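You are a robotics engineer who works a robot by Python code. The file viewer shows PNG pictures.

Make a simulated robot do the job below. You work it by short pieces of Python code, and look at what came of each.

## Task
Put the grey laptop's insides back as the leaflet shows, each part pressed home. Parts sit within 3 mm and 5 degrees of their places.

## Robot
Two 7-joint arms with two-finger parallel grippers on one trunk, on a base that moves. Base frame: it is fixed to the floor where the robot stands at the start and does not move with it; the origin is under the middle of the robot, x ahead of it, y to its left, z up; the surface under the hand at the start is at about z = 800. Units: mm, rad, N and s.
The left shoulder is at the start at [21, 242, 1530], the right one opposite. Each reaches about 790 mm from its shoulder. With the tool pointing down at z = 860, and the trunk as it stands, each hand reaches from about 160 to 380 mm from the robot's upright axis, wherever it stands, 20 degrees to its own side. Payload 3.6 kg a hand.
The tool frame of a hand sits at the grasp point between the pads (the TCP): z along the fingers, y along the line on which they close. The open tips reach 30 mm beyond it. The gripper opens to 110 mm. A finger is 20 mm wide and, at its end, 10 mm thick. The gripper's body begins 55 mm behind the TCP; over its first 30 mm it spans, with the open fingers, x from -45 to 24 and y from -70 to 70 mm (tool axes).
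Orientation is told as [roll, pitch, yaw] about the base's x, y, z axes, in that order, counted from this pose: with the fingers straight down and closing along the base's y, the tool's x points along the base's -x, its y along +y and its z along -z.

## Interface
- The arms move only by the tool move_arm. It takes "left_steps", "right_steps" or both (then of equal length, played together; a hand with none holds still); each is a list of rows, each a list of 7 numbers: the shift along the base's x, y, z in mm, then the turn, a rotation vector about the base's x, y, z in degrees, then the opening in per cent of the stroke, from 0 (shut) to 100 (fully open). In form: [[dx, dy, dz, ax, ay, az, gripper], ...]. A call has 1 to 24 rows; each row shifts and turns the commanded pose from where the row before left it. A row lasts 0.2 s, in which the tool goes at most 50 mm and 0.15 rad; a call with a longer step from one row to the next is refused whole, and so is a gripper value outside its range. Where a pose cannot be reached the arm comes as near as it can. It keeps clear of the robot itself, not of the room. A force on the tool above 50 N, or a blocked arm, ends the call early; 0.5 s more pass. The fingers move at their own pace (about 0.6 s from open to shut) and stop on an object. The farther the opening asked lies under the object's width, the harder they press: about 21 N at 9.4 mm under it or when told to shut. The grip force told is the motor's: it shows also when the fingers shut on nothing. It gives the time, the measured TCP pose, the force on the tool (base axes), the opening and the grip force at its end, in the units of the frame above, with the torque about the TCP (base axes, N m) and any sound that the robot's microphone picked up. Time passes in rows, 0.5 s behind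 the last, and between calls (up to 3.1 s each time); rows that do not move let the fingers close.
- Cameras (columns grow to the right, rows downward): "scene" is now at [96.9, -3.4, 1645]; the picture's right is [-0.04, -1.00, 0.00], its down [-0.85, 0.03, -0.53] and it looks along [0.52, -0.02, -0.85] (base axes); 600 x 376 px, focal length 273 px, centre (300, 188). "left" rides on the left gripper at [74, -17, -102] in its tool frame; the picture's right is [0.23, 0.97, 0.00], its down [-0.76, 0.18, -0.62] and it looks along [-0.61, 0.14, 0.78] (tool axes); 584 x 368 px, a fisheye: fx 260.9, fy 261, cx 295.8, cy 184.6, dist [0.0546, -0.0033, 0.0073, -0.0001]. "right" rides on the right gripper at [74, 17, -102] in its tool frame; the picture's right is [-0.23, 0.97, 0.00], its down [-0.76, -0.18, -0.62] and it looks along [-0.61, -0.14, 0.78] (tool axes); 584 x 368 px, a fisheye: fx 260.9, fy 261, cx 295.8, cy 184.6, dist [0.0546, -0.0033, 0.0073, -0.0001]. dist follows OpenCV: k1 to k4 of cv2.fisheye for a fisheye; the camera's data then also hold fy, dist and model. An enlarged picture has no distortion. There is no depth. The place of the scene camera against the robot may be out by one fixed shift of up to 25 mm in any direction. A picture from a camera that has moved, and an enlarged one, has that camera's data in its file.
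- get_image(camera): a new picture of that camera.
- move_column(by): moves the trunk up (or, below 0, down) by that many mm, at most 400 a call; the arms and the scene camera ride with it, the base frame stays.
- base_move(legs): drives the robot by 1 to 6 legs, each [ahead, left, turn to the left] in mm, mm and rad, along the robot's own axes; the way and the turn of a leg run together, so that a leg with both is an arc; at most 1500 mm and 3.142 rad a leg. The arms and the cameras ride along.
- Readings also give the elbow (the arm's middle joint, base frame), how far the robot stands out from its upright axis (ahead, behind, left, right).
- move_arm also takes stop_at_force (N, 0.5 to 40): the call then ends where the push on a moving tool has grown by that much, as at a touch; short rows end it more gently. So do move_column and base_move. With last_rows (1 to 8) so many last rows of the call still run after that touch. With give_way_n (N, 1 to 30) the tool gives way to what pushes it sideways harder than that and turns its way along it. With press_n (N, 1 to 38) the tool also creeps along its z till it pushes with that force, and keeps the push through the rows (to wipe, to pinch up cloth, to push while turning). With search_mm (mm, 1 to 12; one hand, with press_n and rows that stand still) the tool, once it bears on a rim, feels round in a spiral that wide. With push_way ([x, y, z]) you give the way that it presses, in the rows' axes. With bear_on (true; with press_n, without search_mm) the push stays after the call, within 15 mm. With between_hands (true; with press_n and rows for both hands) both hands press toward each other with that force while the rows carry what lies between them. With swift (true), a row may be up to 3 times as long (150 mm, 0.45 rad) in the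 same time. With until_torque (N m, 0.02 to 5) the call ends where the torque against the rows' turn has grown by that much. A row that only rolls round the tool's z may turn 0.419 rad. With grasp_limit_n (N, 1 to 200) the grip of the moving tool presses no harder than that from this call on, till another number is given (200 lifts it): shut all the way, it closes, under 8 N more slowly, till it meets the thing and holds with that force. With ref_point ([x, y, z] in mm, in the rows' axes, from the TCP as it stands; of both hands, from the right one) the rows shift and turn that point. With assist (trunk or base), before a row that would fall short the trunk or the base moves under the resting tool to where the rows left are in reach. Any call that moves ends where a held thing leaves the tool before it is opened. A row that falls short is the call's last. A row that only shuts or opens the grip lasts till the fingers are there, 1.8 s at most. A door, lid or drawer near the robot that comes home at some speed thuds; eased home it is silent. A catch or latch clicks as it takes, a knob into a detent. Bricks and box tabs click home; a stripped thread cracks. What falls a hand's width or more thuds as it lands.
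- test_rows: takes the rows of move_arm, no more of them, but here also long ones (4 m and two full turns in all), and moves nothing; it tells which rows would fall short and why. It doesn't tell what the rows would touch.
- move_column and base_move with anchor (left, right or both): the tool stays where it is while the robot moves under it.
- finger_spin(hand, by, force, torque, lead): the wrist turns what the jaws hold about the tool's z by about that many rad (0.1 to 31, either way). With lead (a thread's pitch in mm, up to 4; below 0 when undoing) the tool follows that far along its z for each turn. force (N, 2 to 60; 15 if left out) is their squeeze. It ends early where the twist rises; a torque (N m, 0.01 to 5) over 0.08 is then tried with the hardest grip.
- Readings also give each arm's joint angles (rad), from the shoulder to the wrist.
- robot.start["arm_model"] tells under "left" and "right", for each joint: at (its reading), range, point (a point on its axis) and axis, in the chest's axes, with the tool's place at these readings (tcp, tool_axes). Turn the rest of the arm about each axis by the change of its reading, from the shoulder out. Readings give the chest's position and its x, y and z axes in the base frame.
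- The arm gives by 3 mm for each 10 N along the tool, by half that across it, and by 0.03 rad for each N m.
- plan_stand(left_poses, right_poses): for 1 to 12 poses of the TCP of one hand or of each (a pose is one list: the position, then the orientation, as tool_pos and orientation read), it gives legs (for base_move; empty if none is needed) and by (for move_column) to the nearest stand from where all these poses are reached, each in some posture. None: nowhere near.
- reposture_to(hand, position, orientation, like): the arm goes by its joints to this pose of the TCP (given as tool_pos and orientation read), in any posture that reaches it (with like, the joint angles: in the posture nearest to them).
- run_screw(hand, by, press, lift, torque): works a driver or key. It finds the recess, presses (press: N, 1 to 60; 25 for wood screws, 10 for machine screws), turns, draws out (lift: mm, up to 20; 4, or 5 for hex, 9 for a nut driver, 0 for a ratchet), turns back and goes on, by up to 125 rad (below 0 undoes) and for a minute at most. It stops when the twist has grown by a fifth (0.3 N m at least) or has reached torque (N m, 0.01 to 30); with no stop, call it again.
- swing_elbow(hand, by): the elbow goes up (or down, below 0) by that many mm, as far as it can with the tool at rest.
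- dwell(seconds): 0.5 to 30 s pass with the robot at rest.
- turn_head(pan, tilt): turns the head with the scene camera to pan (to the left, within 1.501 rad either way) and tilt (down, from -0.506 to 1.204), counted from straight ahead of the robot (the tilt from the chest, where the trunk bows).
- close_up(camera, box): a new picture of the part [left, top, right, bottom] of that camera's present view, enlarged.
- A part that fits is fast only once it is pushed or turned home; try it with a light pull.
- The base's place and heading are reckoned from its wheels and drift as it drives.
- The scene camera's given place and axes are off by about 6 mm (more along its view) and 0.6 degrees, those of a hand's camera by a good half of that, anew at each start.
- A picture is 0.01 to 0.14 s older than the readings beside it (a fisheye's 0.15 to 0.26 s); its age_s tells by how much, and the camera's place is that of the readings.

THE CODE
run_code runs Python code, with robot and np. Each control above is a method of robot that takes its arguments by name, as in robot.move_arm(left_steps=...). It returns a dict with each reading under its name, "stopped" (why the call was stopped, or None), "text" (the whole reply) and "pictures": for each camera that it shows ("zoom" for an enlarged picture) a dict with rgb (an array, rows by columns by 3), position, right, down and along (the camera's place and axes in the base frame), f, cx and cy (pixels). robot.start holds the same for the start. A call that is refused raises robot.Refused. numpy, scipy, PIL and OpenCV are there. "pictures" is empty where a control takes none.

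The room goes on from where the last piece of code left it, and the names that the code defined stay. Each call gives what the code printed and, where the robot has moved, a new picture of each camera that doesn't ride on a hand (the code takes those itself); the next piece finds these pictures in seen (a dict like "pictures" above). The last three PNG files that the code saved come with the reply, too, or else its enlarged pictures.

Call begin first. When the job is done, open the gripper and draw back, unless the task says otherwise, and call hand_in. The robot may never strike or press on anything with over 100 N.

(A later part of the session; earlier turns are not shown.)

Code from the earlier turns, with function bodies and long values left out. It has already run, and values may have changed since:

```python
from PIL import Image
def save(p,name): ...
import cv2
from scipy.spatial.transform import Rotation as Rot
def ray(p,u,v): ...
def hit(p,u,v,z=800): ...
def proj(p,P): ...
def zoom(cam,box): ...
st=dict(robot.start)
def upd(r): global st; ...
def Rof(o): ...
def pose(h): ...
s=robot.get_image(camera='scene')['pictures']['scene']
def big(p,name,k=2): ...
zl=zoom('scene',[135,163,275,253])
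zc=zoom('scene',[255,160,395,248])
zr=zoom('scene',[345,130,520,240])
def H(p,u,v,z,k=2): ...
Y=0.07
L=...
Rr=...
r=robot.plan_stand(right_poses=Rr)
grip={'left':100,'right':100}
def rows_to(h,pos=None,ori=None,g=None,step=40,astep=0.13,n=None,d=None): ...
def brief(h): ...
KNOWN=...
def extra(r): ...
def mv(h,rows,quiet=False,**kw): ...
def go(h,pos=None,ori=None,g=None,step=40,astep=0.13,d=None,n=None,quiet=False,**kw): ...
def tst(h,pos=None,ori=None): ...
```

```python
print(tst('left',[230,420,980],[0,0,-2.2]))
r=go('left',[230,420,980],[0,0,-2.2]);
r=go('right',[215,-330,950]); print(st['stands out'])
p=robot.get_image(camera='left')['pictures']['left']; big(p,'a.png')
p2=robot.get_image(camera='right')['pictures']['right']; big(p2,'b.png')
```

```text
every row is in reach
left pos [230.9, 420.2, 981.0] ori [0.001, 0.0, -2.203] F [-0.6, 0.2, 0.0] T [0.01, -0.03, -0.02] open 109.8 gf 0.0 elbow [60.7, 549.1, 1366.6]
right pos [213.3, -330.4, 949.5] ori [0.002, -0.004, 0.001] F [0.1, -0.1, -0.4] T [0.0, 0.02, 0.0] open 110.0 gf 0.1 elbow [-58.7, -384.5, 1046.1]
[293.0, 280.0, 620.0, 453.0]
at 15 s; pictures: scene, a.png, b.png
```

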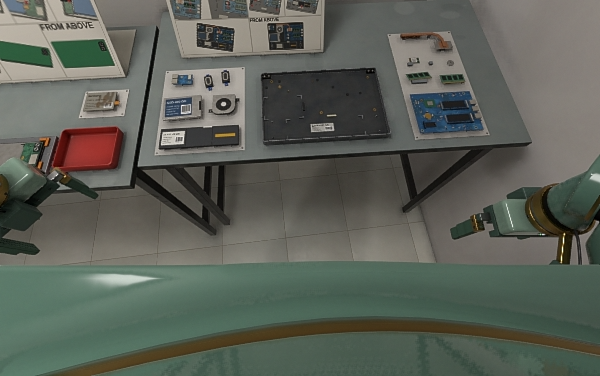

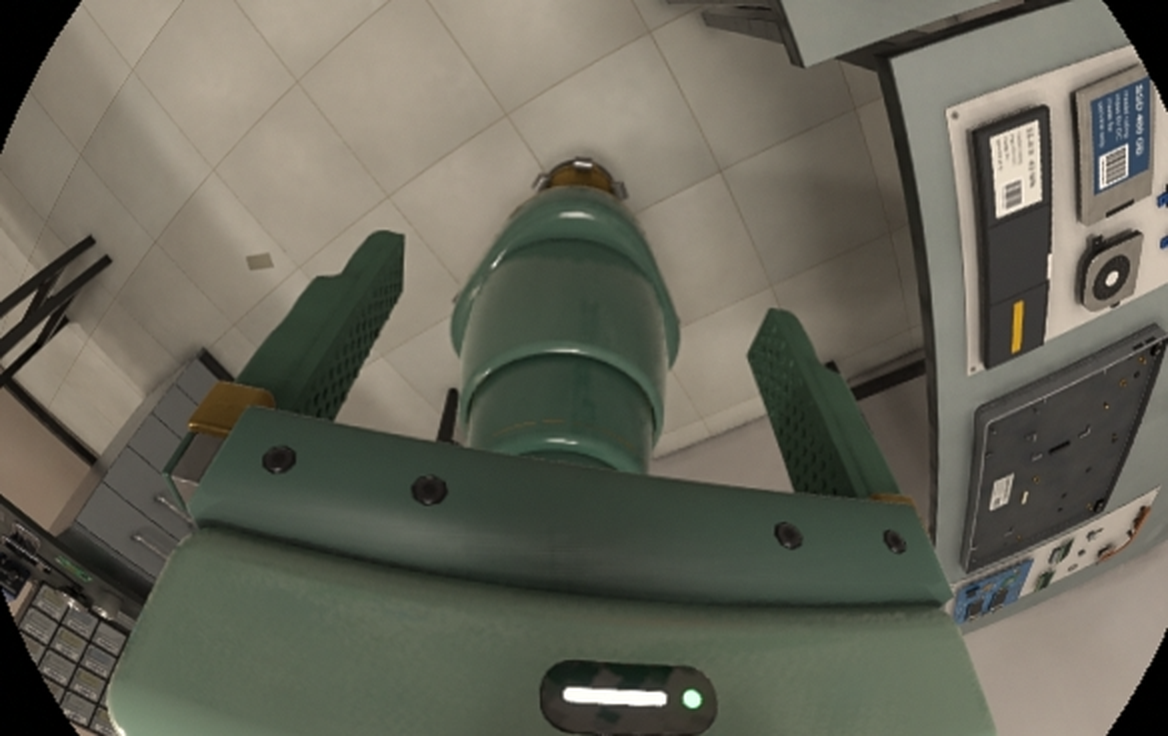

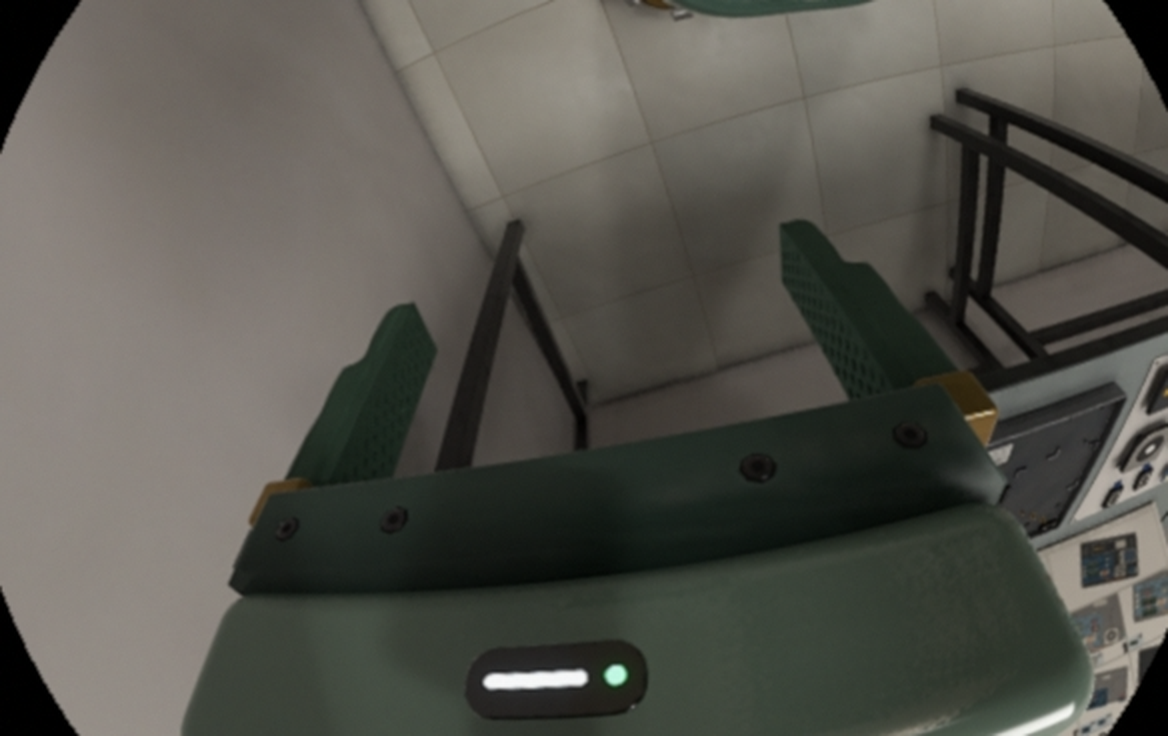

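```python
for (u,v) in [(452,325),(680,330),(462,400),(665,410),(470,440),(655,440)]:
    d=ray(p,u/2,v/2);o=p['position'];dh=d[:2]/np.linalg.norm(d[:2]);t=-(o[:2]@dh);q=o[:2]+t*dh
    print('radius',np.linalg.norm(q).round(),'z',(o[2]+d[2]/np.linalg.norm(d[:2])*t).round())
r=go('left',[280,330,1000],[0,0,0]);
r=go('right',[280,-280,1000],[0,0,0]); print(st['stands out'])
r=upd(robot.base_move(legs=[[150,-40,0.0],[0,0,0.07]])); print(r['text'])
```

```text
radius 202.0 z 383.0
radius 207.0 z 357.0
radius 151.0 z 527.0
radius 159.0 z 525.0
radius 126.0 z 593.0
radius 139.0 z 577.0
left pos [279.7, 331.0, 1000.2] ori [0.0, 0.0, 0.002] F [-0.4, 0.3, 0.7] T [0.01, 0.03, -0.01] open 109.8 gf 0.1 elbow [84.8, 539.9, 1228.0]
right pos [280.2, -281.0, 999.9] ori [-0.004, 0.002, -0.001] F [0.5, 0.7, 0.3] T [0.01, -0.02, 0.02] open 110.0 gf 0.0 elbow [71.2, -444.1, 1073.9]
[337.0, 280.0, 614.0, 519.0]
time_s: 22.3
left_tool_pos: [410.1, 308.2, 1000.8]
left_orientation: [-0.001, -0.001, 0.066]
left_wrist_force: [-0.1, -0.8, 0.5]
left_ft_torque: [0.03, -0.01, 0.03]
left_opening: 109.8
left_grasp_force: 0.0
left_joint angles: [0.284, 1.335, -0.606, 2.37, 1.702, -1.794, 1.477]
left_elbow: [201.8, 508.7, 1228.4]
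right_tool_pos: [448.9, -301.3, 999.3]
right_orientation: [-0.001, 0.0, 0.066]
right_wrist_force: [-0.7, 0.5, -1.1]
right_ft_torque: [0.07, -0.01, 0.01]
right_opening: 110.0
right_grasp_force: 0.1
right_joint angles: [0.066, 0.723, -0.209, 2.416, 2.655, 2.88, 2.574]
right_elbow: [252.3, -476.9, 1069.0]
trunk travel left (down, up): [-423.0, 340.0]
robot x, y, heading: [149.3, -39.9, 0.066]
stands out: [336.0, 320.0, 613.0, 519.0]
chest position: [175.1, -39.4, 1309.2]
chest axes: [[0.9961, 0.065, -0.0601], [-0.0651, 0.9979, 0.0003], [0.06, 0.0036, 0.9982]]
head pan, tilt: [-0.002, 1.199]
at 22 s; pictures: scene
```

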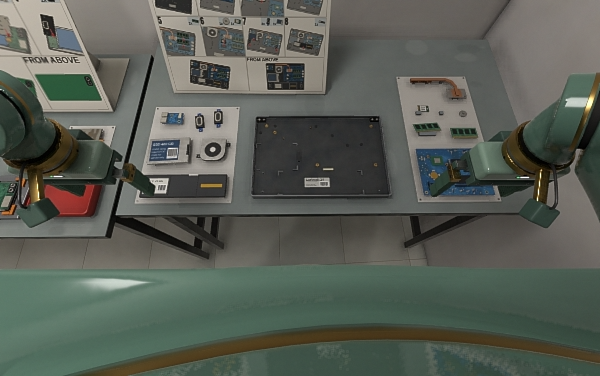

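```python
r=upd(robot.base_move(legs=[[50,0,0.0]])); print(extra(r), st['robot x, y, heading'],st['chest position'])
for q in Rr: print(q, tst('right',q[:3],q[3:]))
for q in L: print(q, tst('left',q[:3],q[3:]))
```

```text
[201.2, -37.7, 0.058] [222.0, -34.7, 1308.8]
[560, -400, 845, 0, 0, 0.07] every row is in reach
[560, -400, 845, 0, 0, 1.6400000000000001] every row is in reach
[800, -420, 845, 0, 0, 0.07] right hand would fall short: row 8 (row 8: the arm is stretched; short by 22.0 mm and 0.0 rad; the last pose is in reach with the trunk moved by -150.0 mm; with assist the robot looks for a place from which the rows are in reach)
[840, -370, 845, 0, 0, 1.6400000000000001] right hand would fall short: row 8 (row 8: the arm is stretched; short by 47.0 mm and 0.209 rad; the last pose is in reach with the trunk moved by -200.0 mm; with assist the robot looks for a place from which the rows are in reach)
[740, -335, 845, 0, 0, 1.6400000000000001] every row is in reach
[660, -90, 845, 0, 0, 0.07] every row is in reach
[620, -160, 845, 0, 0, 1.6400000000000001] every row is in reach
[510, -200, 845, 0, 0, 0.07] every row is in reach
[665, 330, 845, 0, 0, 0.07] every row is in reach
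[665, 330, 845, 0, 0, -1.5] every row is in reach
[660, 230, 845, 0, 0, 0.07] every row is in reach
[480, 255, 845, 0, 0, -1.5] every row is in reach
[480, -60, 845, 0, 0, -1.5] every row is in reach
[650, 70, 845, 0, 0, -1.5] every row is in reach
[650, 0, 845, 0, 0, 0.07] every row is in reach
[500, 70, 845, 0, 0, 0.07] every row is in reach
at 24 s; pictures: scene
```

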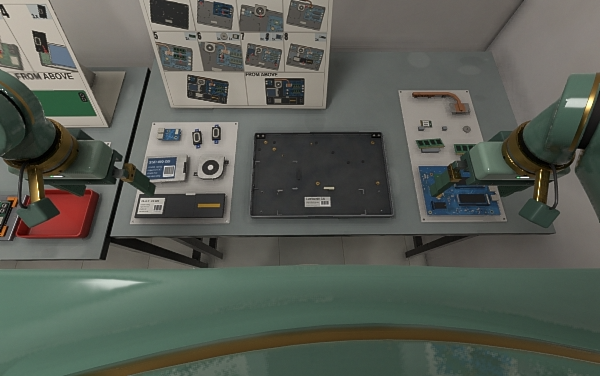

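```python
import pickle
SH=[]
def toolT(h):
    p,o=pose(h); return p,Rof(o)
def rec(h,pic,r=None):
    q=dict(pic); q['hand']=h; q['tp'],q['tR']=toolT(h); q['open']=st.get(h+'_opening'); q['id']=len(SH); SH.append(q); return q
def full(h):
    r=robot.get_image(camera=h)
    return rec(h,r['pictures'][h])
def shot(h,P,mag=3,base=None):
    base=base or full(h)
    u,v=proj(base,P)[0]
    w,hh=584/mag,368/mag
    l=min(max(u-w/2,0),584-w); t=min(max(v-hh/2,0),368-hh)
    return rec(h,zoom(h,[l,t,l+w,t+hh]))
r=go('right',[560,-390,900],[0,0,0.07])
f=full('right'); big(f,'a.png')
print(robot.get_image(camera='right').keys())
z=shot('right',[560,-390,808],2,f); big(z,'b.png')
print({k:v for k,v in f.items() if k!='rgb'});print({k:v for k,v in z.items() if k!='rgb'},z['rgb'].shape)
```

```text
right pos [562.6, -389.7, 899.7] ori [0.003, 0.002, 0.065] F [0.2, -0.2, -1.1] T [-0.01, -0.01, 0.03] open 110.0 gf 0.2 elbow [280.9, -405.0, 1019.7]
dict_keys(['stopped', 'text', 'taken', 'pictures'])
{'position': array([ 487. , -379. , 1001.9]), 'right': array([0.1657, 0.9862, 0.0044]), 'down': array([ 0.7734, -0.1327,  0.62  ]), 'along': array([ 0.6119, -0.0993, -0.7846]), 'f': 260.9, 'cx': 295.8, 'cy': 184.6, 'fy': 261.0, 'dist': array([ 0.0546, -0.0033,  0.0073, -0.0001]), 'model': 'fisheye', 'age_s': 0.211, 'hand': 'right', 'tp': array([ 562.6, -389.7,  899.7]), 'tR': array([[-0.99788625, -0.06494796, -0.00219063],
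       [-0.06495411,  0.99788414,  0.00286375],
       [ 0.002     ,  0.00299999, -0.9999935 ]]), 'open': 110.0, 'id': 0}
{'position': array([ 487. , -379. , 1001.9]), 'right': array([0.1657, 0.9862, 0.0044]), 'down': array([ 0.7734, -0.1327,  0.62  ]), 'along': array([ 0.6119, -0.0993, -0.7846]), 'f': 410.8, 'cx': 291.3, 'cy': 452.6, 'age_s': 0.211, 'hand': 'right', 'tp': array([ 562.6, -389.7,  899.7]), 'tR': array([[-0.99788625, -0.06494796, -0.00219063],
       [-0.06495411,  0.99788414,  0.00286375],
       [ 0.002     ,  0.00299999, -0.9999935 ]]), 'open': 110.0, 'id': 1} (584, 584, 3)
at 25 s; pictures: scene, a.png, b.png
```

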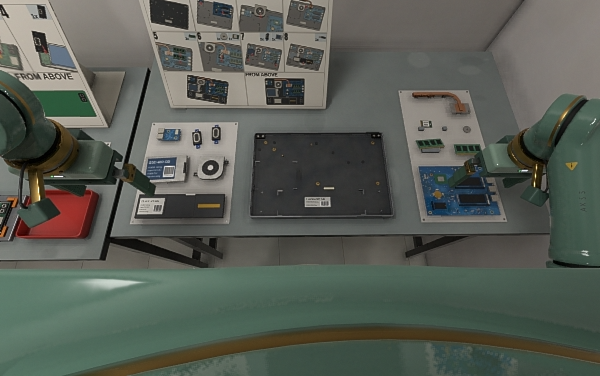

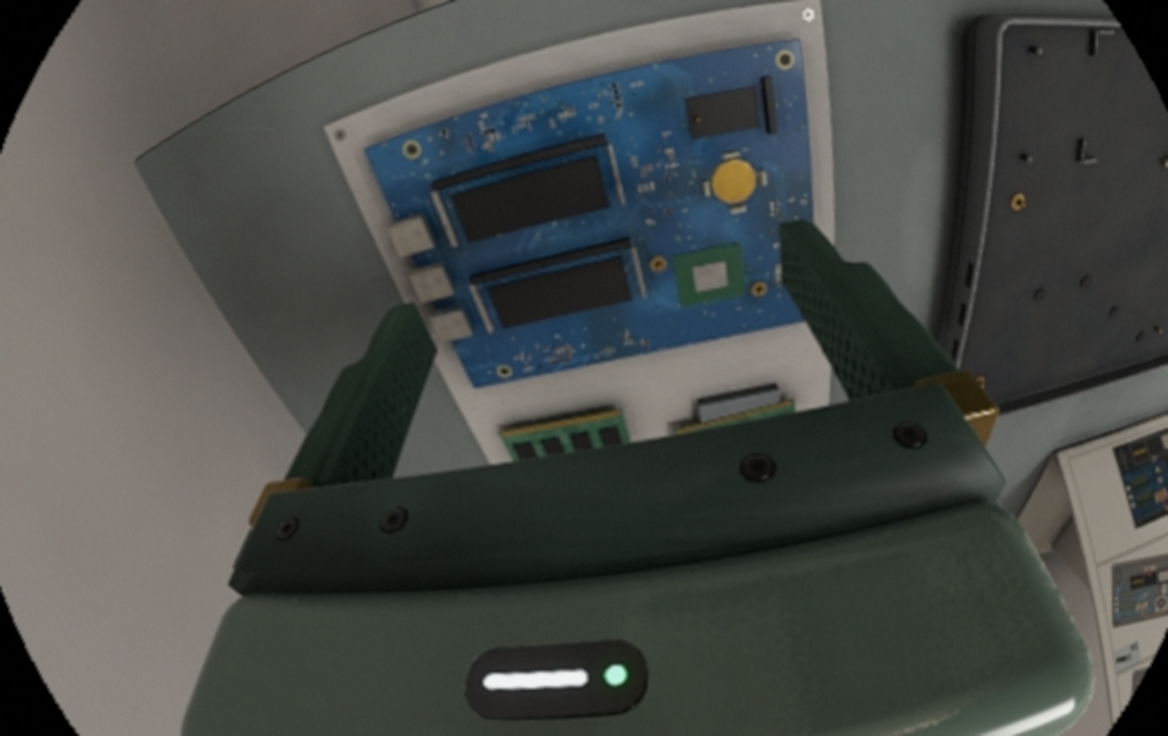

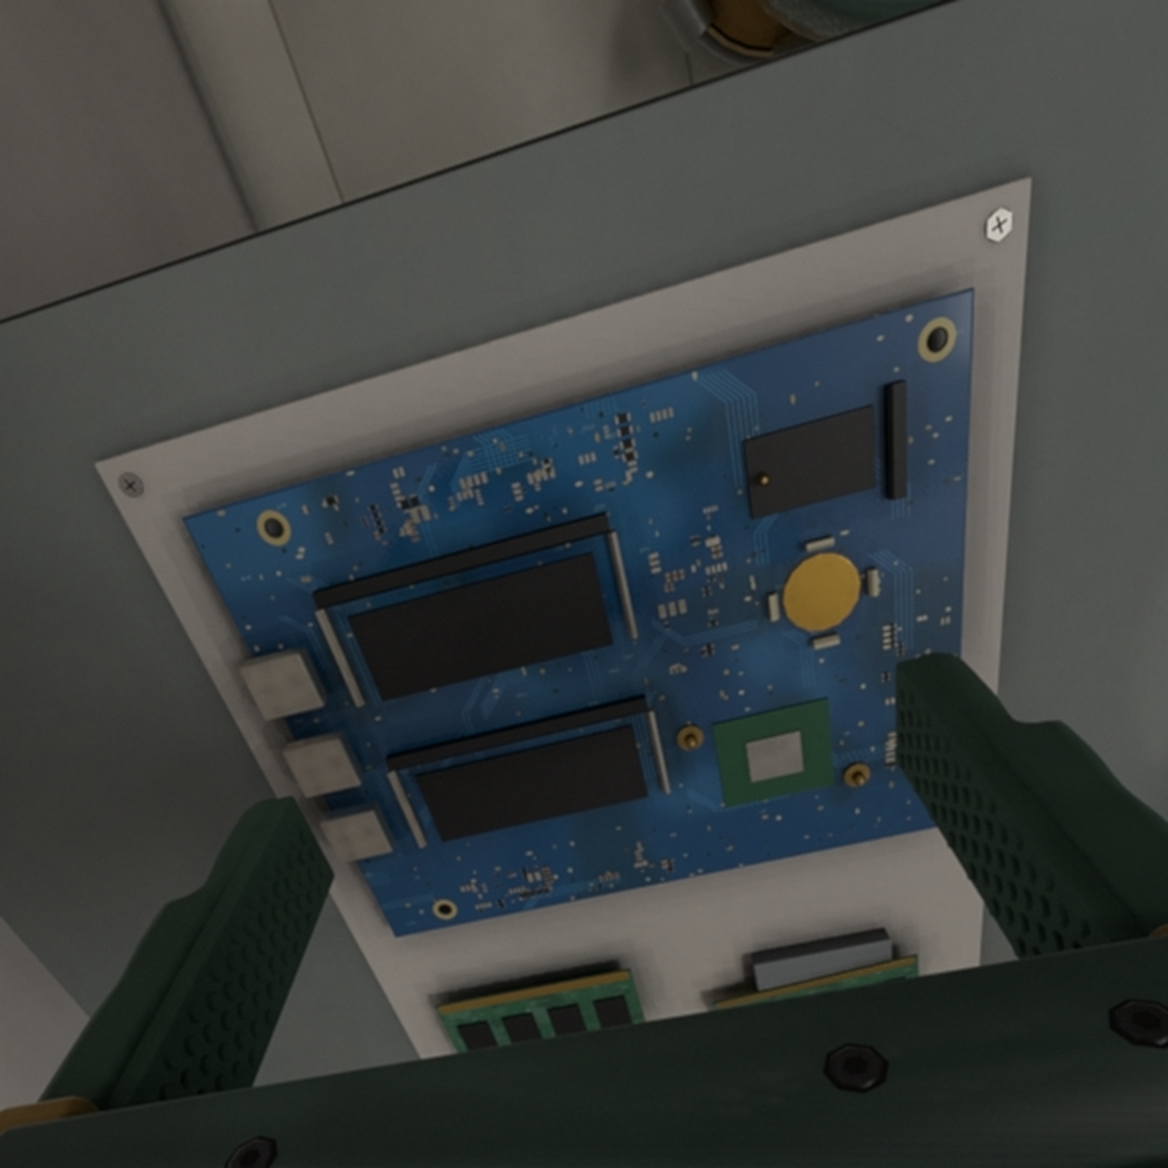

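```python
C=np.array([560,-390,808.])
calR=[]
poses=[([560,-390,900],[0,0,0.07]),([580,-390,875],[0,0,0.07]),([545,-340,880],[0,0,0.07]),([560,-430,900],[0,0,0.07]),([560,-390,940],[0,0,0.07]),
([560,-390,900],[0,0,0.8]),([560,-385,900],[0,0,1.6]),([560,-360,880],[0,0,1.6]),([560,-385,900],[0,0,2.3]),([560,-390,900],[0,0,1.6]),([560,-390,900],[0,0,-0.4]),([570,-390,890],[0,0.3,0.07]),([540,-390,890],[0,-0.3,0.07]),([560,-390,890],[0.25,0,0.07]),([560,-390,890],[-0.25,0,0.07])]
for P,O in poses:
    t=tst('right',P,O)
    if 'every' not in t: print(P,O,t); continue
    go('right',P,O)
    robot.dwell(seconds=0.5)
    upd(robot.dwell(seconds=0.5))
    f=full('right'); calR.append(shot('right',C,2.4,f))
    if st['right_elbow'][1]<-560: print('elbow!'); break
print(len(calR))
Image.fromarray(np.vstack([np.hstack([cv2.resize(c['rgb'],(300,300)) for c in (calR+calR)[i*5:i*5+5]]) for i in range(3)])).save('a.png')
```

```text
right pos [560.3, -391.8, 898.8] ori [0.001, 0.001, 0.073] F [-0.5, -0.1, 0.1] T [-0.01, 0.0, 0.01] open 110.0 gf 0.1 elbow [279.7, -399.9, 1020.6]
right pos [577.9, -389.2, 876.1] ori [-0.001, -0.003, 0.072] F [-0.3, -0.6, -0.5] T [0.0, -0.01, 0.0] open 110.0 gf 0.1 elbow [294.1, -368.7, 1010.8]
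right pos [544.4, -338.9, 881.3] ori [-0.003, 0.002, 0.071] F [0.8, 1.0, 0.2] T [-0.01, 0.01, 0.02] open 110.0 gf 0.0 elbow [262.1, -346.3, 1004.4]
right pos [561.5, -431.4, 898.5] ori [0.0, 0.005, 0.071] F [0.7, -0.3, -0.1] T [0.0, 0.01, 0.01] open 110.0 gf 0.0 elbow [281.3, -395.6, 1022.1]
right pos [560.6, -391.2, 939.7] ori [0.005, -0.003, 0.07] F [0.4, 0.0, -0.8] T [-0.05, 0.01, 0.0] open 110.0 gf 0.0 elbow [288.6, -419.1, 1030.2]
right pos [558.0, -389.7, 899.0] ori [0.005, -0.002, 0.803] F [0.2, -1.0, 0.4] T [0.04, 0.03, -0.03] open 110.0 gf 0.0 elbow [275.9, -398.4, 1022.0]
right pos [559.7, -384.2, 901.0] ori [-0.004, 0.0, 1.599] F [0.9, 0.0, 0.2] T [0.02, -0.01, 0.0] open 110.0 gf 0.1 elbow [282.8, -396.7, 1018.5]
right pos [559.7, -358.7, 878.9] ori [-0.003, -0.001, 1.605] F [-0.7, -0.2, 0.4] T [0.0, -0.03, 0.01] open 110.0 gf 0.1 elbow [276.8, -367.8, 1009.5]
right pos [559.6, -385.7, 901.8] ori [-0.001, 0.0, 2.297] F [0.4, 0.4, 0.7] T [0.0, 0.01, 0.03] open 110.0 gf 0.0 elbow [278.5, -398.3, 1019.3]
right pos [560.7, -390.0, 900.2] ori [-0.005, -0.005, 1.602] F [0.9, 0.7, 0.5] T [0.0, 0.02, 0.01] open 110.0 gf 0.0 elbow [286.2, -352.4, 1005.4]
right pos [560.1, -390.6, 899.3] ori [0.002, 0.0, -0.406] F [-0.1, 0.2, -0.5] T [0.01, 0.0, 0.0] open 110.0 gf 0.0 elbow [324.0, -246.1, 1004.8]
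right pos [568.7, -389.1, 890.0] ori [0.0, 0.307, 0.064] F [-0.2, -0.7, 0.2] T [0.0, -0.01, 0.02] open 110.0 gf 0.0 elbow [390.7, -219.3, 1030.0]
  >> right hand out of reach, approached as far as the arm can: row 3 (row 3: the arm would meet the robot's body; short by 5.0 mm and 0.122 rad)
right pos [558.7, -389.5, 889.6] ori [-0.001, 0.055, 0.074] F [-0.7, 0.0, -0.2] T [0.03, -0.01, 0.01] open 110.0 gf 0.1 elbow [331.6, -238.5, 1008.4]
right pos [560.8, -391.9, 890.3] ori [0.248, -0.003, 0.07] F [-0.2, 0.3, 0.5] T [0.04, 0.0, 0.02] open 110.0 gf 0.0 elbow [326.4, -286.6, 1002.1]
right pos [559.6, -389.6, 888.7] ori [-0.252, 0.002, 0.068] F [0.0, -0.4, 0.1] T [-0.02, 0.0, 0.01] open 110.0 gf 0.0 elbow [289.2, -254.8, 997.5]
15
at 59 s; pictures: scene, a.png
```

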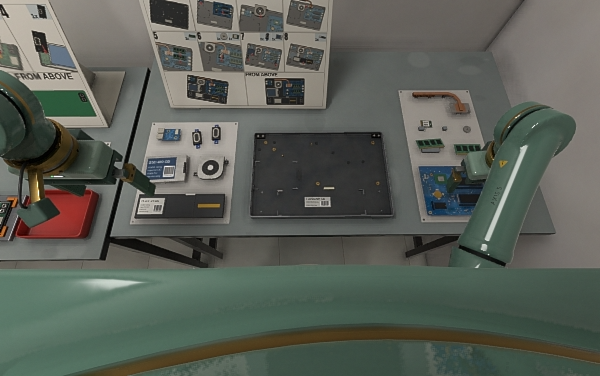

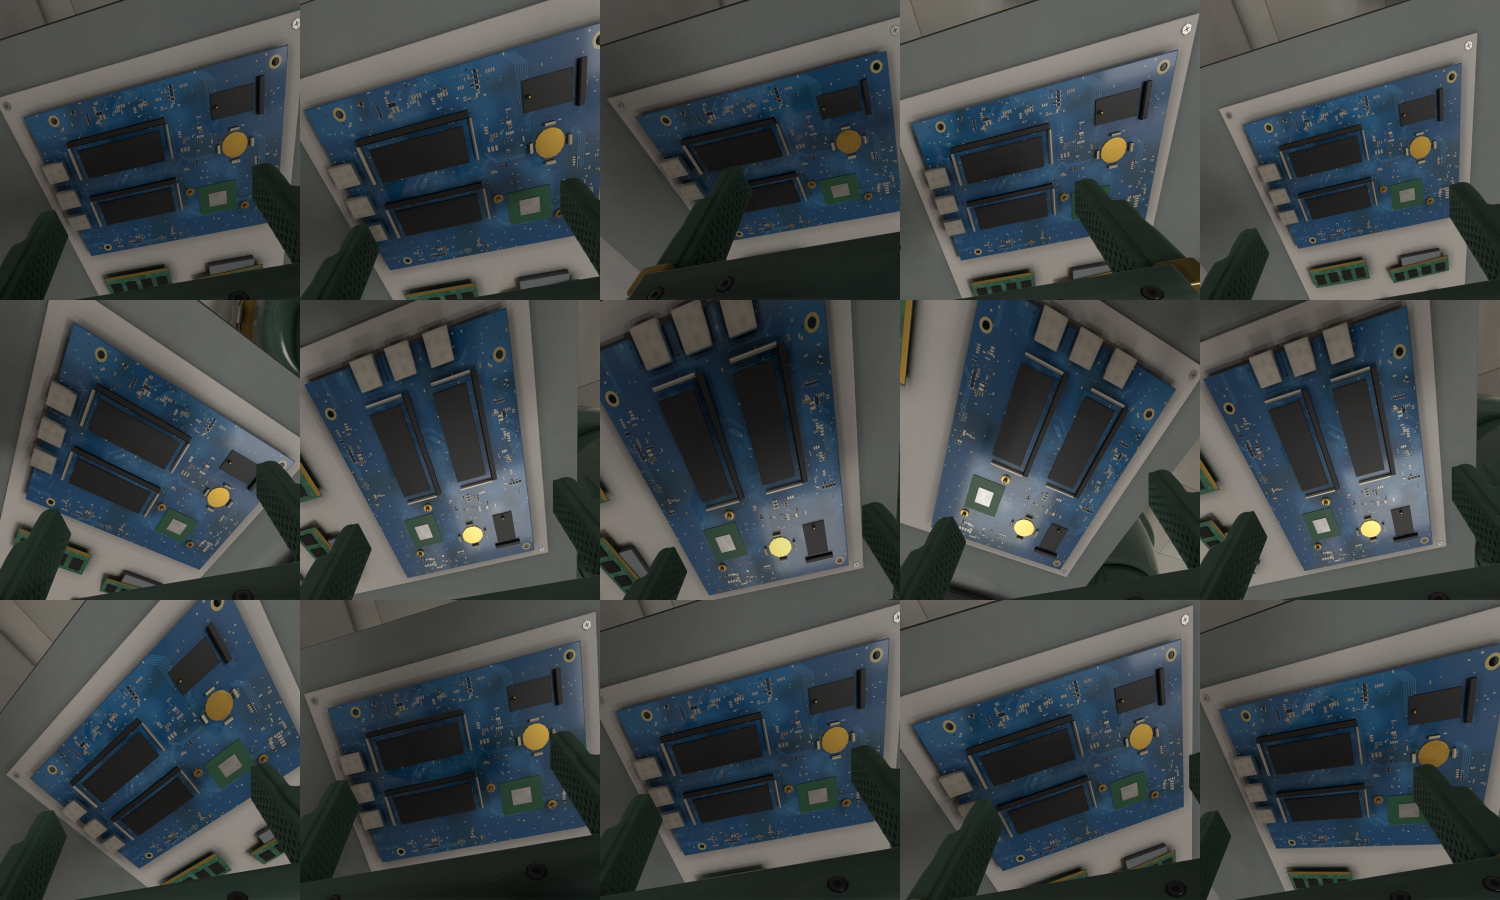

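```python
from scipy.optimize import least_squares
from scipy.sparse import lil_matrix
CAL={'left':np.zeros(6),'right':np.zeros(6)}
def camRT(p):
    R=np.stack([p['right'],p['down'],p['along']],1).astype(float)
    U,_,Vt=np.linalg.svd(R); return U@Vt,np.array(p['position'],float)
def cor(p,d=None):
    d=CAL.get(p.get('hand'),np.zeros(6)) if d is None else d
    R,t=camRT(p); q=dict(p); R2=R@Rot.from_rotvec(d[3:]).as_matrix()
    q['position']=t+R@d[:3]; q['right'],q['down'],q['along']=R2[:,0],R2[:,1],R2[:,2]; q['hand']=None; q['h']=p.get('hand')
    return q
def ortho(p,c,z,w=200,h=150,res=0.2,yaw=0.0):
    # picture: up = +x (turned by yaw), right = -y ; centre c
    W,Hh=int(w/res),int(h/res)
    j,i=np.meshgrid(np.arange(W),np.arange(Hh))
    a=-(i-Hh/2)*res; b=-(j-W/2)*res
    X=c[0]+a*np.cos(yaw)-b*np.sin(yaw); Yv=c[1]+a*np.sin(yaw)+b*np.cos(yaw)
    uv=proj(p,np.stack([X.ravel(),Yv.ravel(),np.full(X.size,z)],1)).astype(np.float32)
    im=cv2.remap(np.ascontiguousarray(p['rgb']),uv[:,0].reshape(Hh,W),uv[:,1].reshape(Hh,W),cv2.INTER_CUBIC)
    def back(u,v):
        a=-(np.asarray(v)-Hh/2)*res; b=-(np.asarray(u)-W/2)*res
        return np.stack([c[0]+a*np.cos(yaw)-b*np.sin(yaw),c[1]+a*np.sin(yaw)+b*np.cos(yaw),np.zeros_like(a)+z],-1)
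    return im,back
def tracks(views,c,z,w,h,res=0.25,ref=0,maxd=12):
    sift=cv2.SIFT_create(contrastThreshold=0.015); F=[]
    for p in views:
        q=cor(p); im,back=ortho(q,c,z,w,h,res)
        g=cv2.createCLAHE(2.0,(6,6)).apply(cv2.cvtColor(im,cv2.COLOR_RGB2GRAY))
        k=sift.detect(g,None); seen_=set(); k2=[]
        for a in k:
            key=(round(a.pt[0]),round(a.pt[1]))
            if key in seen_ or a.size>14: continue
            seen_.add(key); a.angle=0; k2.append(a)
        k,d=sift.compute(g,k2); pt=np.array([a.pt for a in k]); W=back(pt[:,0],pt[:,1])
        F.append((W,d,proj(q,W)))
    obs=[]
    W0,d0,uv0=F[ref]
    for i,(W,d,uv) in enumerate(F):
        if i==ref: continue
        m=cv2.BFMatcher().knnMatch(d0,d,k=2)
        m=[a for a,b in m if a.distance<0.75*b.distance and np.linalg.norm(W0[a.queryIdx]-W[a.trainIdx])<maxd]
        if len(m)<8: print('few',i); continue
        Hm,inl=cv2.findHomography(np.float32([W0[a.queryIdx,:2] for a in m]),np.float32([W[a.trainIdx,:2] for a in m]),cv2.RANSAC,0.5)
        for a,ok in zip(m,inl.ravel()):
            if ok: obs.append((a.queryIdx,i,*uv[a.trainIdx]))
    obs=np.array(obs); ids,cnt=np.unique(obs[:,0].astype(int),return_counts=True); ids=ids[cnt>=3]
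    mp={k:n for n,k in enumerate(ids)}
    O=[(mp[int(a)],int(i),u,v) for a,i,u,v in obs if int(a) in mp]+[(mp[k],ref,*uv0[k]) for k in ids]
    return np.array(O),W0[ids]
def BA(views,O,P0,d0=np.zeros(6),sp=0.4,sr=0.0015,fixcal=False):
    nv,npt=len(views),len(P0); RT=[camRT(p) for p in views]
    pi,vi=O[:,0].astype(int),O[:,1].astype(int)
    f=np.array([p['f'] for p in views])[vi];cx=np.array([p['cx'] for p in views])[vi];cy=np.array([p['cy'] for p in views])[vi]
    TP=np.array([p['tp'] for p in views])
    def poses_(x):
        d=x[:6];e=x[6:6+6*nv].reshape(nv,6); Rd=Rot.from_rotvec(d[3:]/1000).as_matrix(); Re=Rot.from_rotvec(e[:,3:]/1000).as_matrix()
        Rs=np.array([Re[i]@RT[i][0]@Rd for i in range(nv)]); ts=np.array([Re[i]@(RT[i][1]+RT[i][0]@d[:3]-TP[i])+TP[i]+e[i,:3] for i in range(nv)])
        return Rs,ts
    def fun(x):
        Rs,ts=poses_(x); P=x[6+6*nv:].reshape(-1,3); e=x[6:6+6*nv].reshape(nv,6)
        X=np.einsum('nij,ni->nj',Rs[vi],P[pi]-ts[vi])
        r=np.stack([cx+f*X[:,0]/X[:,2]-O[:,2],cy+f*X[:,1]/X[:,2]-O[:,3]],1)/0.4
        n=np.linalg.norm(r,axis=1,keepdims=True); r=r/(1+n**2/4)**0.25
        dd=np.r_[d0[:3],d0[3:]*1000]
        pr=(x[:6]-dd)*1e3 if fixcal else x[:6]/np.array([4,4,4,8,8,8])
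        return np.r_[r.ravel(),(e/np.array([sp]*3+[sr*1000]*3)).ravel(),pr]
    x=np.r_[d0[:3],d0[3:]*1000,np.zeros(6*nv),P0.ravel()]
    S=lil_matrix((2*len(O)+6*nv+6,len(x)),dtype=int)
    for k in range(len(O)):
        S[2*k:2*k+2,:6]=1;S[2*k:2*k+2,6+6*vi[k]:12+6*vi[k]]=1;S[2*k:2*k+2,6+6*nv+3*pi[k]:9+6*nv+3*pi[k]]=1
    for k in range(6*nv): S[2*len(O)+k,6+k]=1
    for k in range(6): S[2*len(O)+6*nv+k,k]=1
    from scipy.optimize._numdiff import approx_derivative,group_columns
    from scipy.sparse.linalg import spsolve
    import scipy.sparse as sps
    S=S.tocsr();G=group_columns(S)
    for it in range(15):
        r=fun(x);J=approx_derivative(fun,x,method='2-point',abs_step=1e-4,sparsity=(S,G)).tocsc()
        dx=spsolve((J.T@J+1e-6*sps.eye(len(x))).tocsc(),-J.T@r); x=x+dx
        if np.abs(dx[:6+6*nv]).max()<2e-3: break
    r=fun(x); print('its',it,'rms px',np.sqrt(np.mean(r[:2*len(O)]**2))*0.4)
    Ci=np.linalg.inv((J.T@J).toarray()); print('cal',x[:6].round(2),'+-',np.sqrt(np.diag(Ci)[:6]).round(2))
    return np.r_[x[:3],x[3:6]/1000],x[6:6+6*nv].reshape(nv,6),x[6+6*nv:].reshape(-1,3),poses_(x)
O,P0=tracks(calR,C,808,190,150); print(len(O),len(P0),np.bincount(O[:,1].astype(int)))
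d,e,P,(Rs,ts)=BA(calR,O,P0); np.set_printoptions(suppress=True,precision=2,linewidth=150); print(e); print(np.percentile(P[:,2],[5,25,50,75,95]))
```

```text
7888 1006 [1006  623  513  584  649  537  247  220  196  197  589  531  737  656
  603]
its 14 rms px 0.48950617570703925
cal [-1.87  3.21 -6.93  1.77  2.14  1.38] +- [0.31 0.58 0.91 0.98 1.94 2.38]
[[-0.53 -0.62 -0.76 -0.63  0.24 -0.18]
 [-0.15 -0.47  0.1   0.28 -0.24  0.7 ]
 [ 0.61  0.5  -0.11 -0.55  0.07  0.2 ]
 [ 0.44  0.51  1.15  0.55 -1.94  1.16]
 [ 0.47 -0.65 -0.1   0.39 -0.12 -0.59]
 [-0.8   1.27 -0.46 -1.03  1.53  1.87]
 [-0.59 -2.08  0.06 -1.19  0.39  0.2 ]
 [ 1.05 -0.52 -0.23  0.24 -1.11 -0.73]
 [ 0.45  0.95  0.53  1.72 -0.11  0.4 ]
 [-0.52  1.02  0.54  0.45  1.08 -1.19]
 [-0.17  0.59  0.52  1.3   0.49  0.77]
 [ 0.67 -0.82 -1.39 -1.45  1.45 -1.7 ]
 [ 0.44  0.81 -0.39 -0.05 -1.52  0.2 ]
 [-0.53  0.39  0.27 -0.04  0.82 -0.17]
 [-0.57 -0.65  0.33  0.79 -1.13  0.01]]
[813.79 814.1  814.37 814.71 815.59]
at 59 s; pictures: none, as the robot has not moved
```

```python
CAL['right']=d.copy()
def withpose(p,R,t):
    q=dict(p);q['position']=t;q['right'],q['down'],q['along']=R[:,0],R[:,1],R[:,2];q['h']=p.get('hand') or p.get('h');q['hand']=None;return q
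calRr=[withpose(p,Rs[i],ts[i]) for i,p in enumerate(calR)]
mbP,mbO=P.copy(),O.copy()
def gridimg(p,c,z,w=200,h=150,res=0.16,step=10,gain=1.6,marks=None,lines=True):
    im,back=ortho(p,c,z,w,h,res); im=np.clip((im/255.)**0.8*gain*255*0.9,0,255).astype(np.uint8); Hh,W=im.shape[:2]; ov=im.copy()
    for x in np.arange(np.ceil((c[0]-h/2)/step)*step,c[0]+h/2,step):
        v=int(round(Hh/2-(x-c[0])/res)); 
        if lines: cv2.line(ov,(0,v),(W,v),(255,255,0),1)
        cv2.putText(im,str(int(x)),(2,v-2),0,0.4,(255,60,60),1); cv2.putText(ov,str(int(x)),(2,v-2),0,0.4,(255,60,60),1)
    for y in np.arange(np.ceil((c[1]-w/2)/step)*step,c[1]+w/2,step):
        u=int(round(W/2-(y-c[1])/res)); 
        if lines: cv2.line(ov,(u,0),(u,Hh),(255,255,0),1)
        cv2.putText(im,str(int(y)),(u+2,12),0,0.4,(255,60,60),1); cv2.putText(ov,str(int(y)),(u+2,12),0,0.4,(255,60,60),1)
    im=cv2.addWeighted(im,0.78,ov,0.22,0)
    for m in (marks if marks is not None else []):
        u=W/2-(m[1]-c[1])/res; v=Hh/2-(m[0]-c[0])/res
        cv2.drawMarker(im,(int(round(u)),int(round(v))),(255,0,255),cv2.MARKER_CROSS,12,1)
    return im
def sv(im,n): Image.fromarray(im).save(n)
sv(gridimg(calRr[0],C,814.4),'a.png'); sv(gridimg(calRr[6],C,814.4),'b.png')
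go('right',[560,-390,930],[0,0,0.07])
fing={}
for g in (100,70,40,15,0):
    mv('right',[[0,0,0,0,0,0,g]]*5); f=full('right'); fing[g]=(f,rec('right',zoom('right',[170,70,430,250])))
mv('right',[[0,0,0,0,0,0,100]]*4)
sv(np.vstack([np.hstack([fing[g][1]['rgb'] for g in gg]) for gg in ((100,70),(40,0))]),'c.png')
print([ (fing[g][1]['f'],fing[g][1]['cx'],fing[g][1]['cy'],fing[g][1]['rgb'].shape) for g in fing])
```

```text
right pos [558.2, -389.5, 929.3] ori [0.001, 0.003, 0.069] F [0.2, -0.2, -0.2] T [-0.02, 0.02, 0.0] open 110.0 gf 0.1 elbow [287.4, -402.0, 1021.2]
right pos [558.4, -389.2, 929.4] ori [-0.001, 0.003, 0.069] F [0.5, 0.1, 0.1] T [0.02, 0.01, 0.01] open 110.0 gf 0.0 elbow [284.7, -401.9, 1023.4]
right pos [559.3, -389.9, 931.1] ori [-0.001, 0.003, 0.069] F [-0.1, 0.0, -0.5] T [0.02, -0.02, 0.01] open 77.1 gf 0.0 elbow [286.7, -399.1, 1023.3]
right pos [559.5, -389.9, 930.8] ori [-0.001, 0.003, 0.069] F [0.5, 0.4, -0.1] T [0.0, -0.01, 0.0] open 43.9 gf 0.1 elbow [286.7, -399.1, 1023.3]
right pos [558.9, -389.9, 931.1] ori [-0.001, 0.003, 0.069] F [0.8, 0.8, 0.5] T [-0.02, -0.02, 0.0] open 16.9 gf 0.1 elbow [286.7, -399.1, 1023.3]
right pos [559.2, -389.9, 930.8] ori [-0.001, 0.005, 0.069] F [-0.2, -0.1, -0.5] T [0.01, 0.03, 0.01] open 0.0 gf 16.3 elbow [286.7, -399.1, 1023.3]
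right pos [558.9, -389.9, 930.9] ori [-0.001, 0.005, 0.069] F [-0.2, 0.2, -0.1] T [-0.04, -0.01, -0.01] open 109.4 gf 0.0 elbow [286.7, -399.1, 1023.3]
[(512.6, 280.8, 350.3, (584, 584, 3)), (512.6, 280.8, 350.3, (584, 584, 3)), (512.6, 280.8, 350.3, (584, 584, 3)), (512.6, 280.8, 350.3, (584, 584, 3)), (512.6, 280.8, 350.3, (584, 584, 3))]
at 69 s; pictures: scene, a.png, b.png, c.png
```

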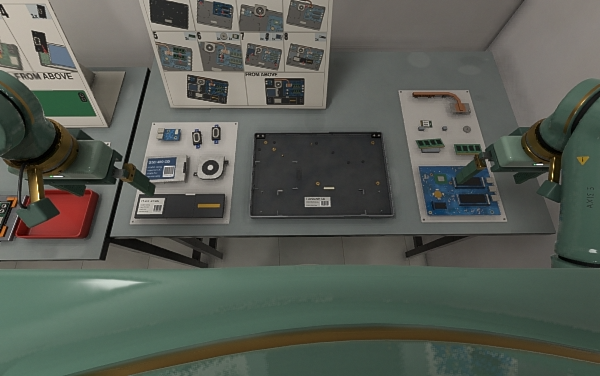

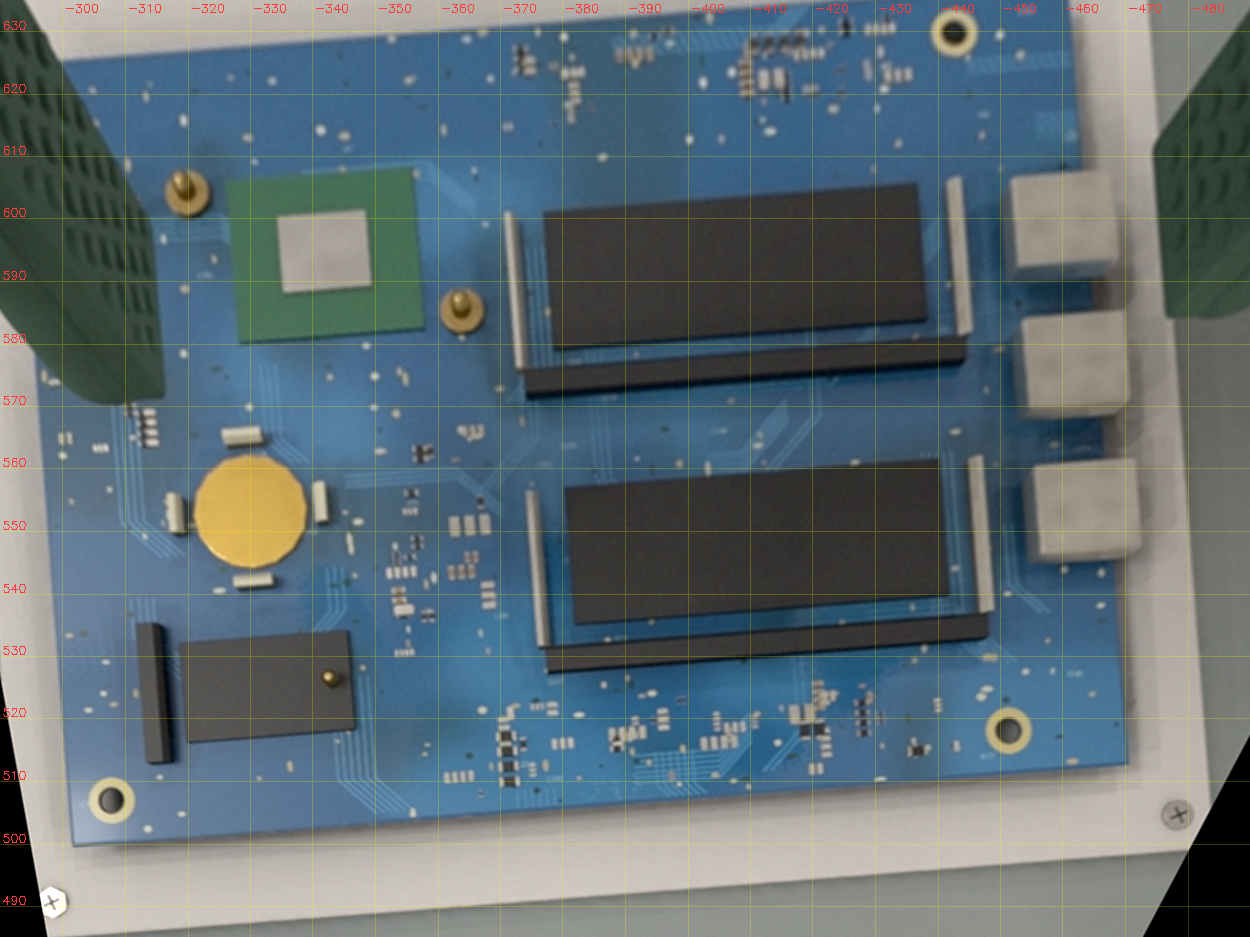

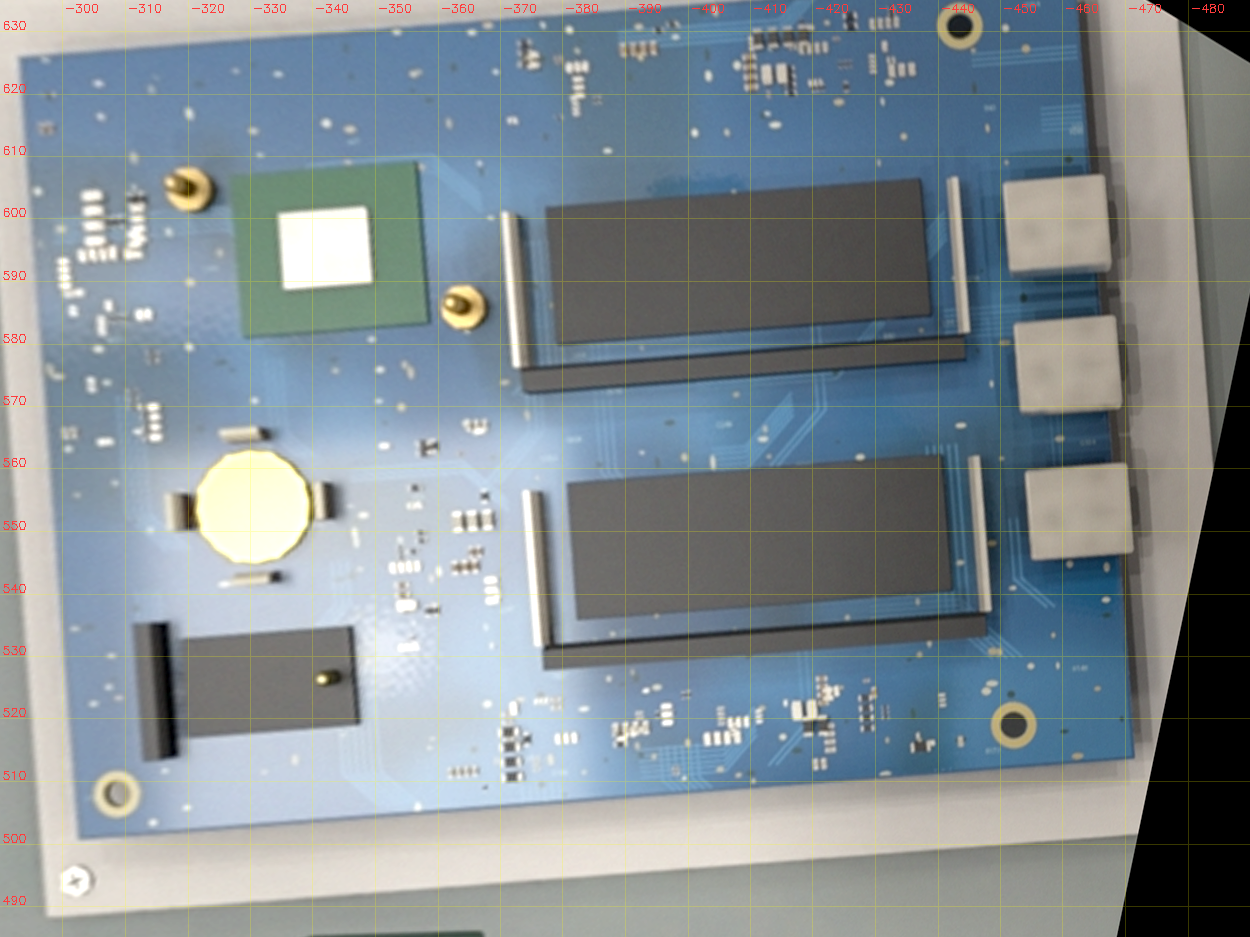

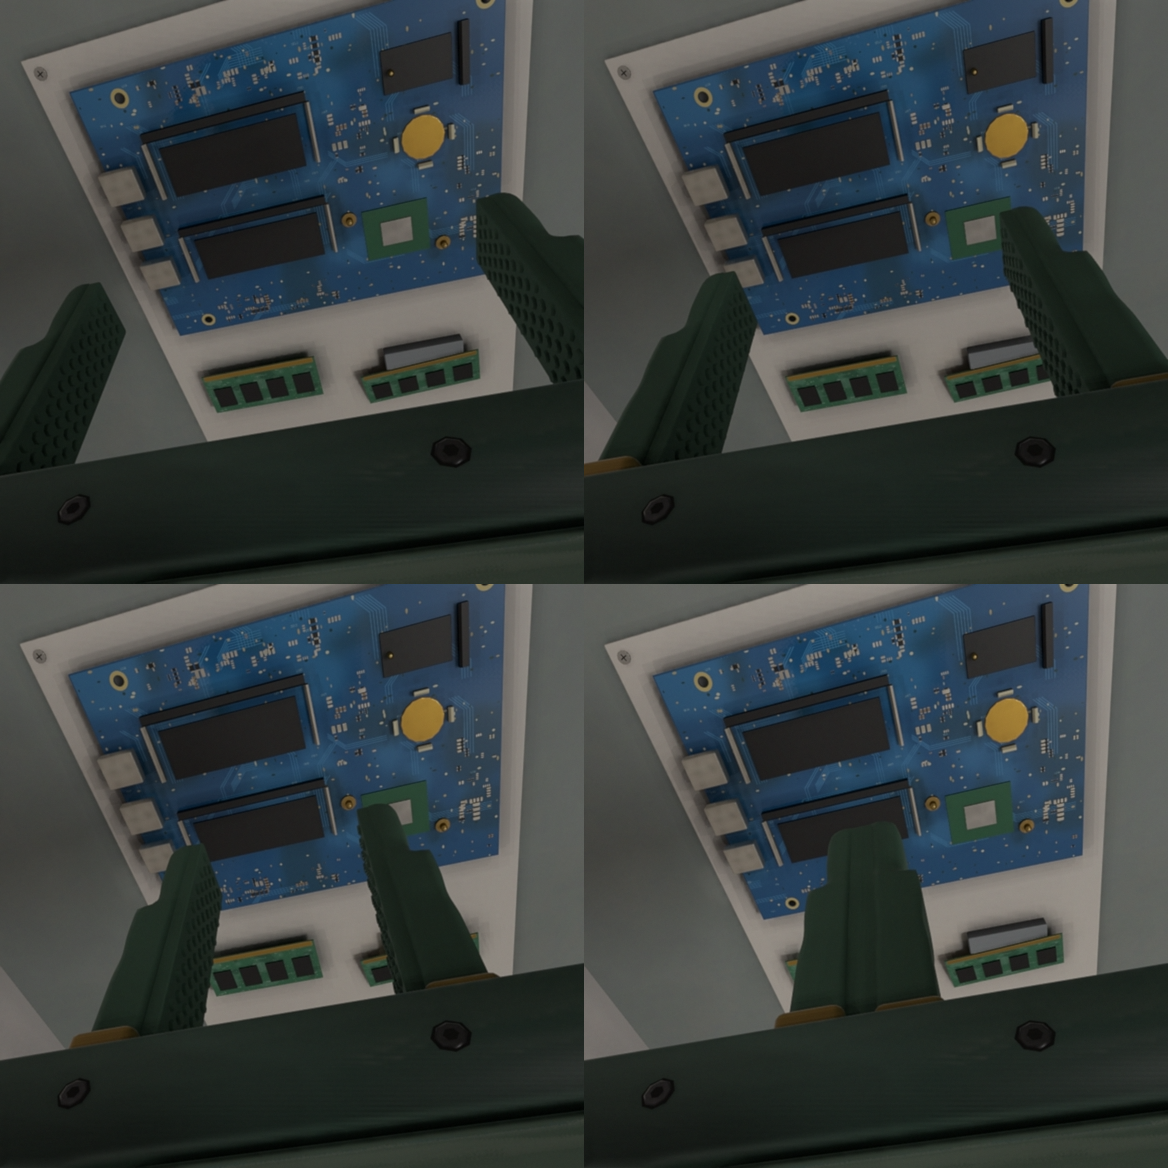

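```python
for i,q in enumerate(calRr):
    o=mbO[mbO[:,1]==i]; r=proj(q,mbP[o[:,0].astype(int)])-o[:,2:]
    print(i,len(o),r.mean(0),r.std(0),np.median(mbP[o[:,0].astype(int),2]))
im0=gridimg(calRr[0],C,814.4,marks=mbP[mbO[mbO[:,1]==6,0].astype(int)],lines=False);im6=gridimg(calRr[6],C,814.4,marks=mbP[mbO[mbO[:,1]==6,0].astype(int)],lines=False)
sv(im0,'a.png');sv(im6,'b.png')
```

```text
0 1006 [0.01 0.01] [0.15 0.15] 814.3690268828311
1 623 [0.01 0.01] [0.21 0.25] 814.3846522182909
2 513 [0.01 0.  ] [0.18 0.18] 814.3365906233184
3 584 [0.01 0.01] [0.15 0.19] 814.3792731591474
4 649 [0.01 0.01] [0.2 0.2] 814.3846522182909
5 537 [ 0.01 -0.01] [0.14 0.17] 814.379013636536
6 247 [2.72 1.43] [0.45 0.43] 814.298758420293
7 220 [5.53 0.07] [0.72 0.3 ] 814.3130690729924
8 196 [5.01 0.8 ] [0.6  0.36] 814.4487182132166
9 197 [ 1.78 -0.75] [0.28 0.24] 814.2948889631263
10 589 [-0.02  0.01] [0.19 0.22] 814.3799009214941
11 531 [-0.24 -2.  ] [0.28 0.52] 814.4167761654116
12 737 [-0.03 -0.02] [0.16 0.19] 814.366580740326
13 656 [-0.  0.] [0.16 0.18] 814.3716460689451
14 603 [0.01 0.01] [0.19 0.19] 814.3960880454035
at 69 s; pictures: a.png, b.png
```

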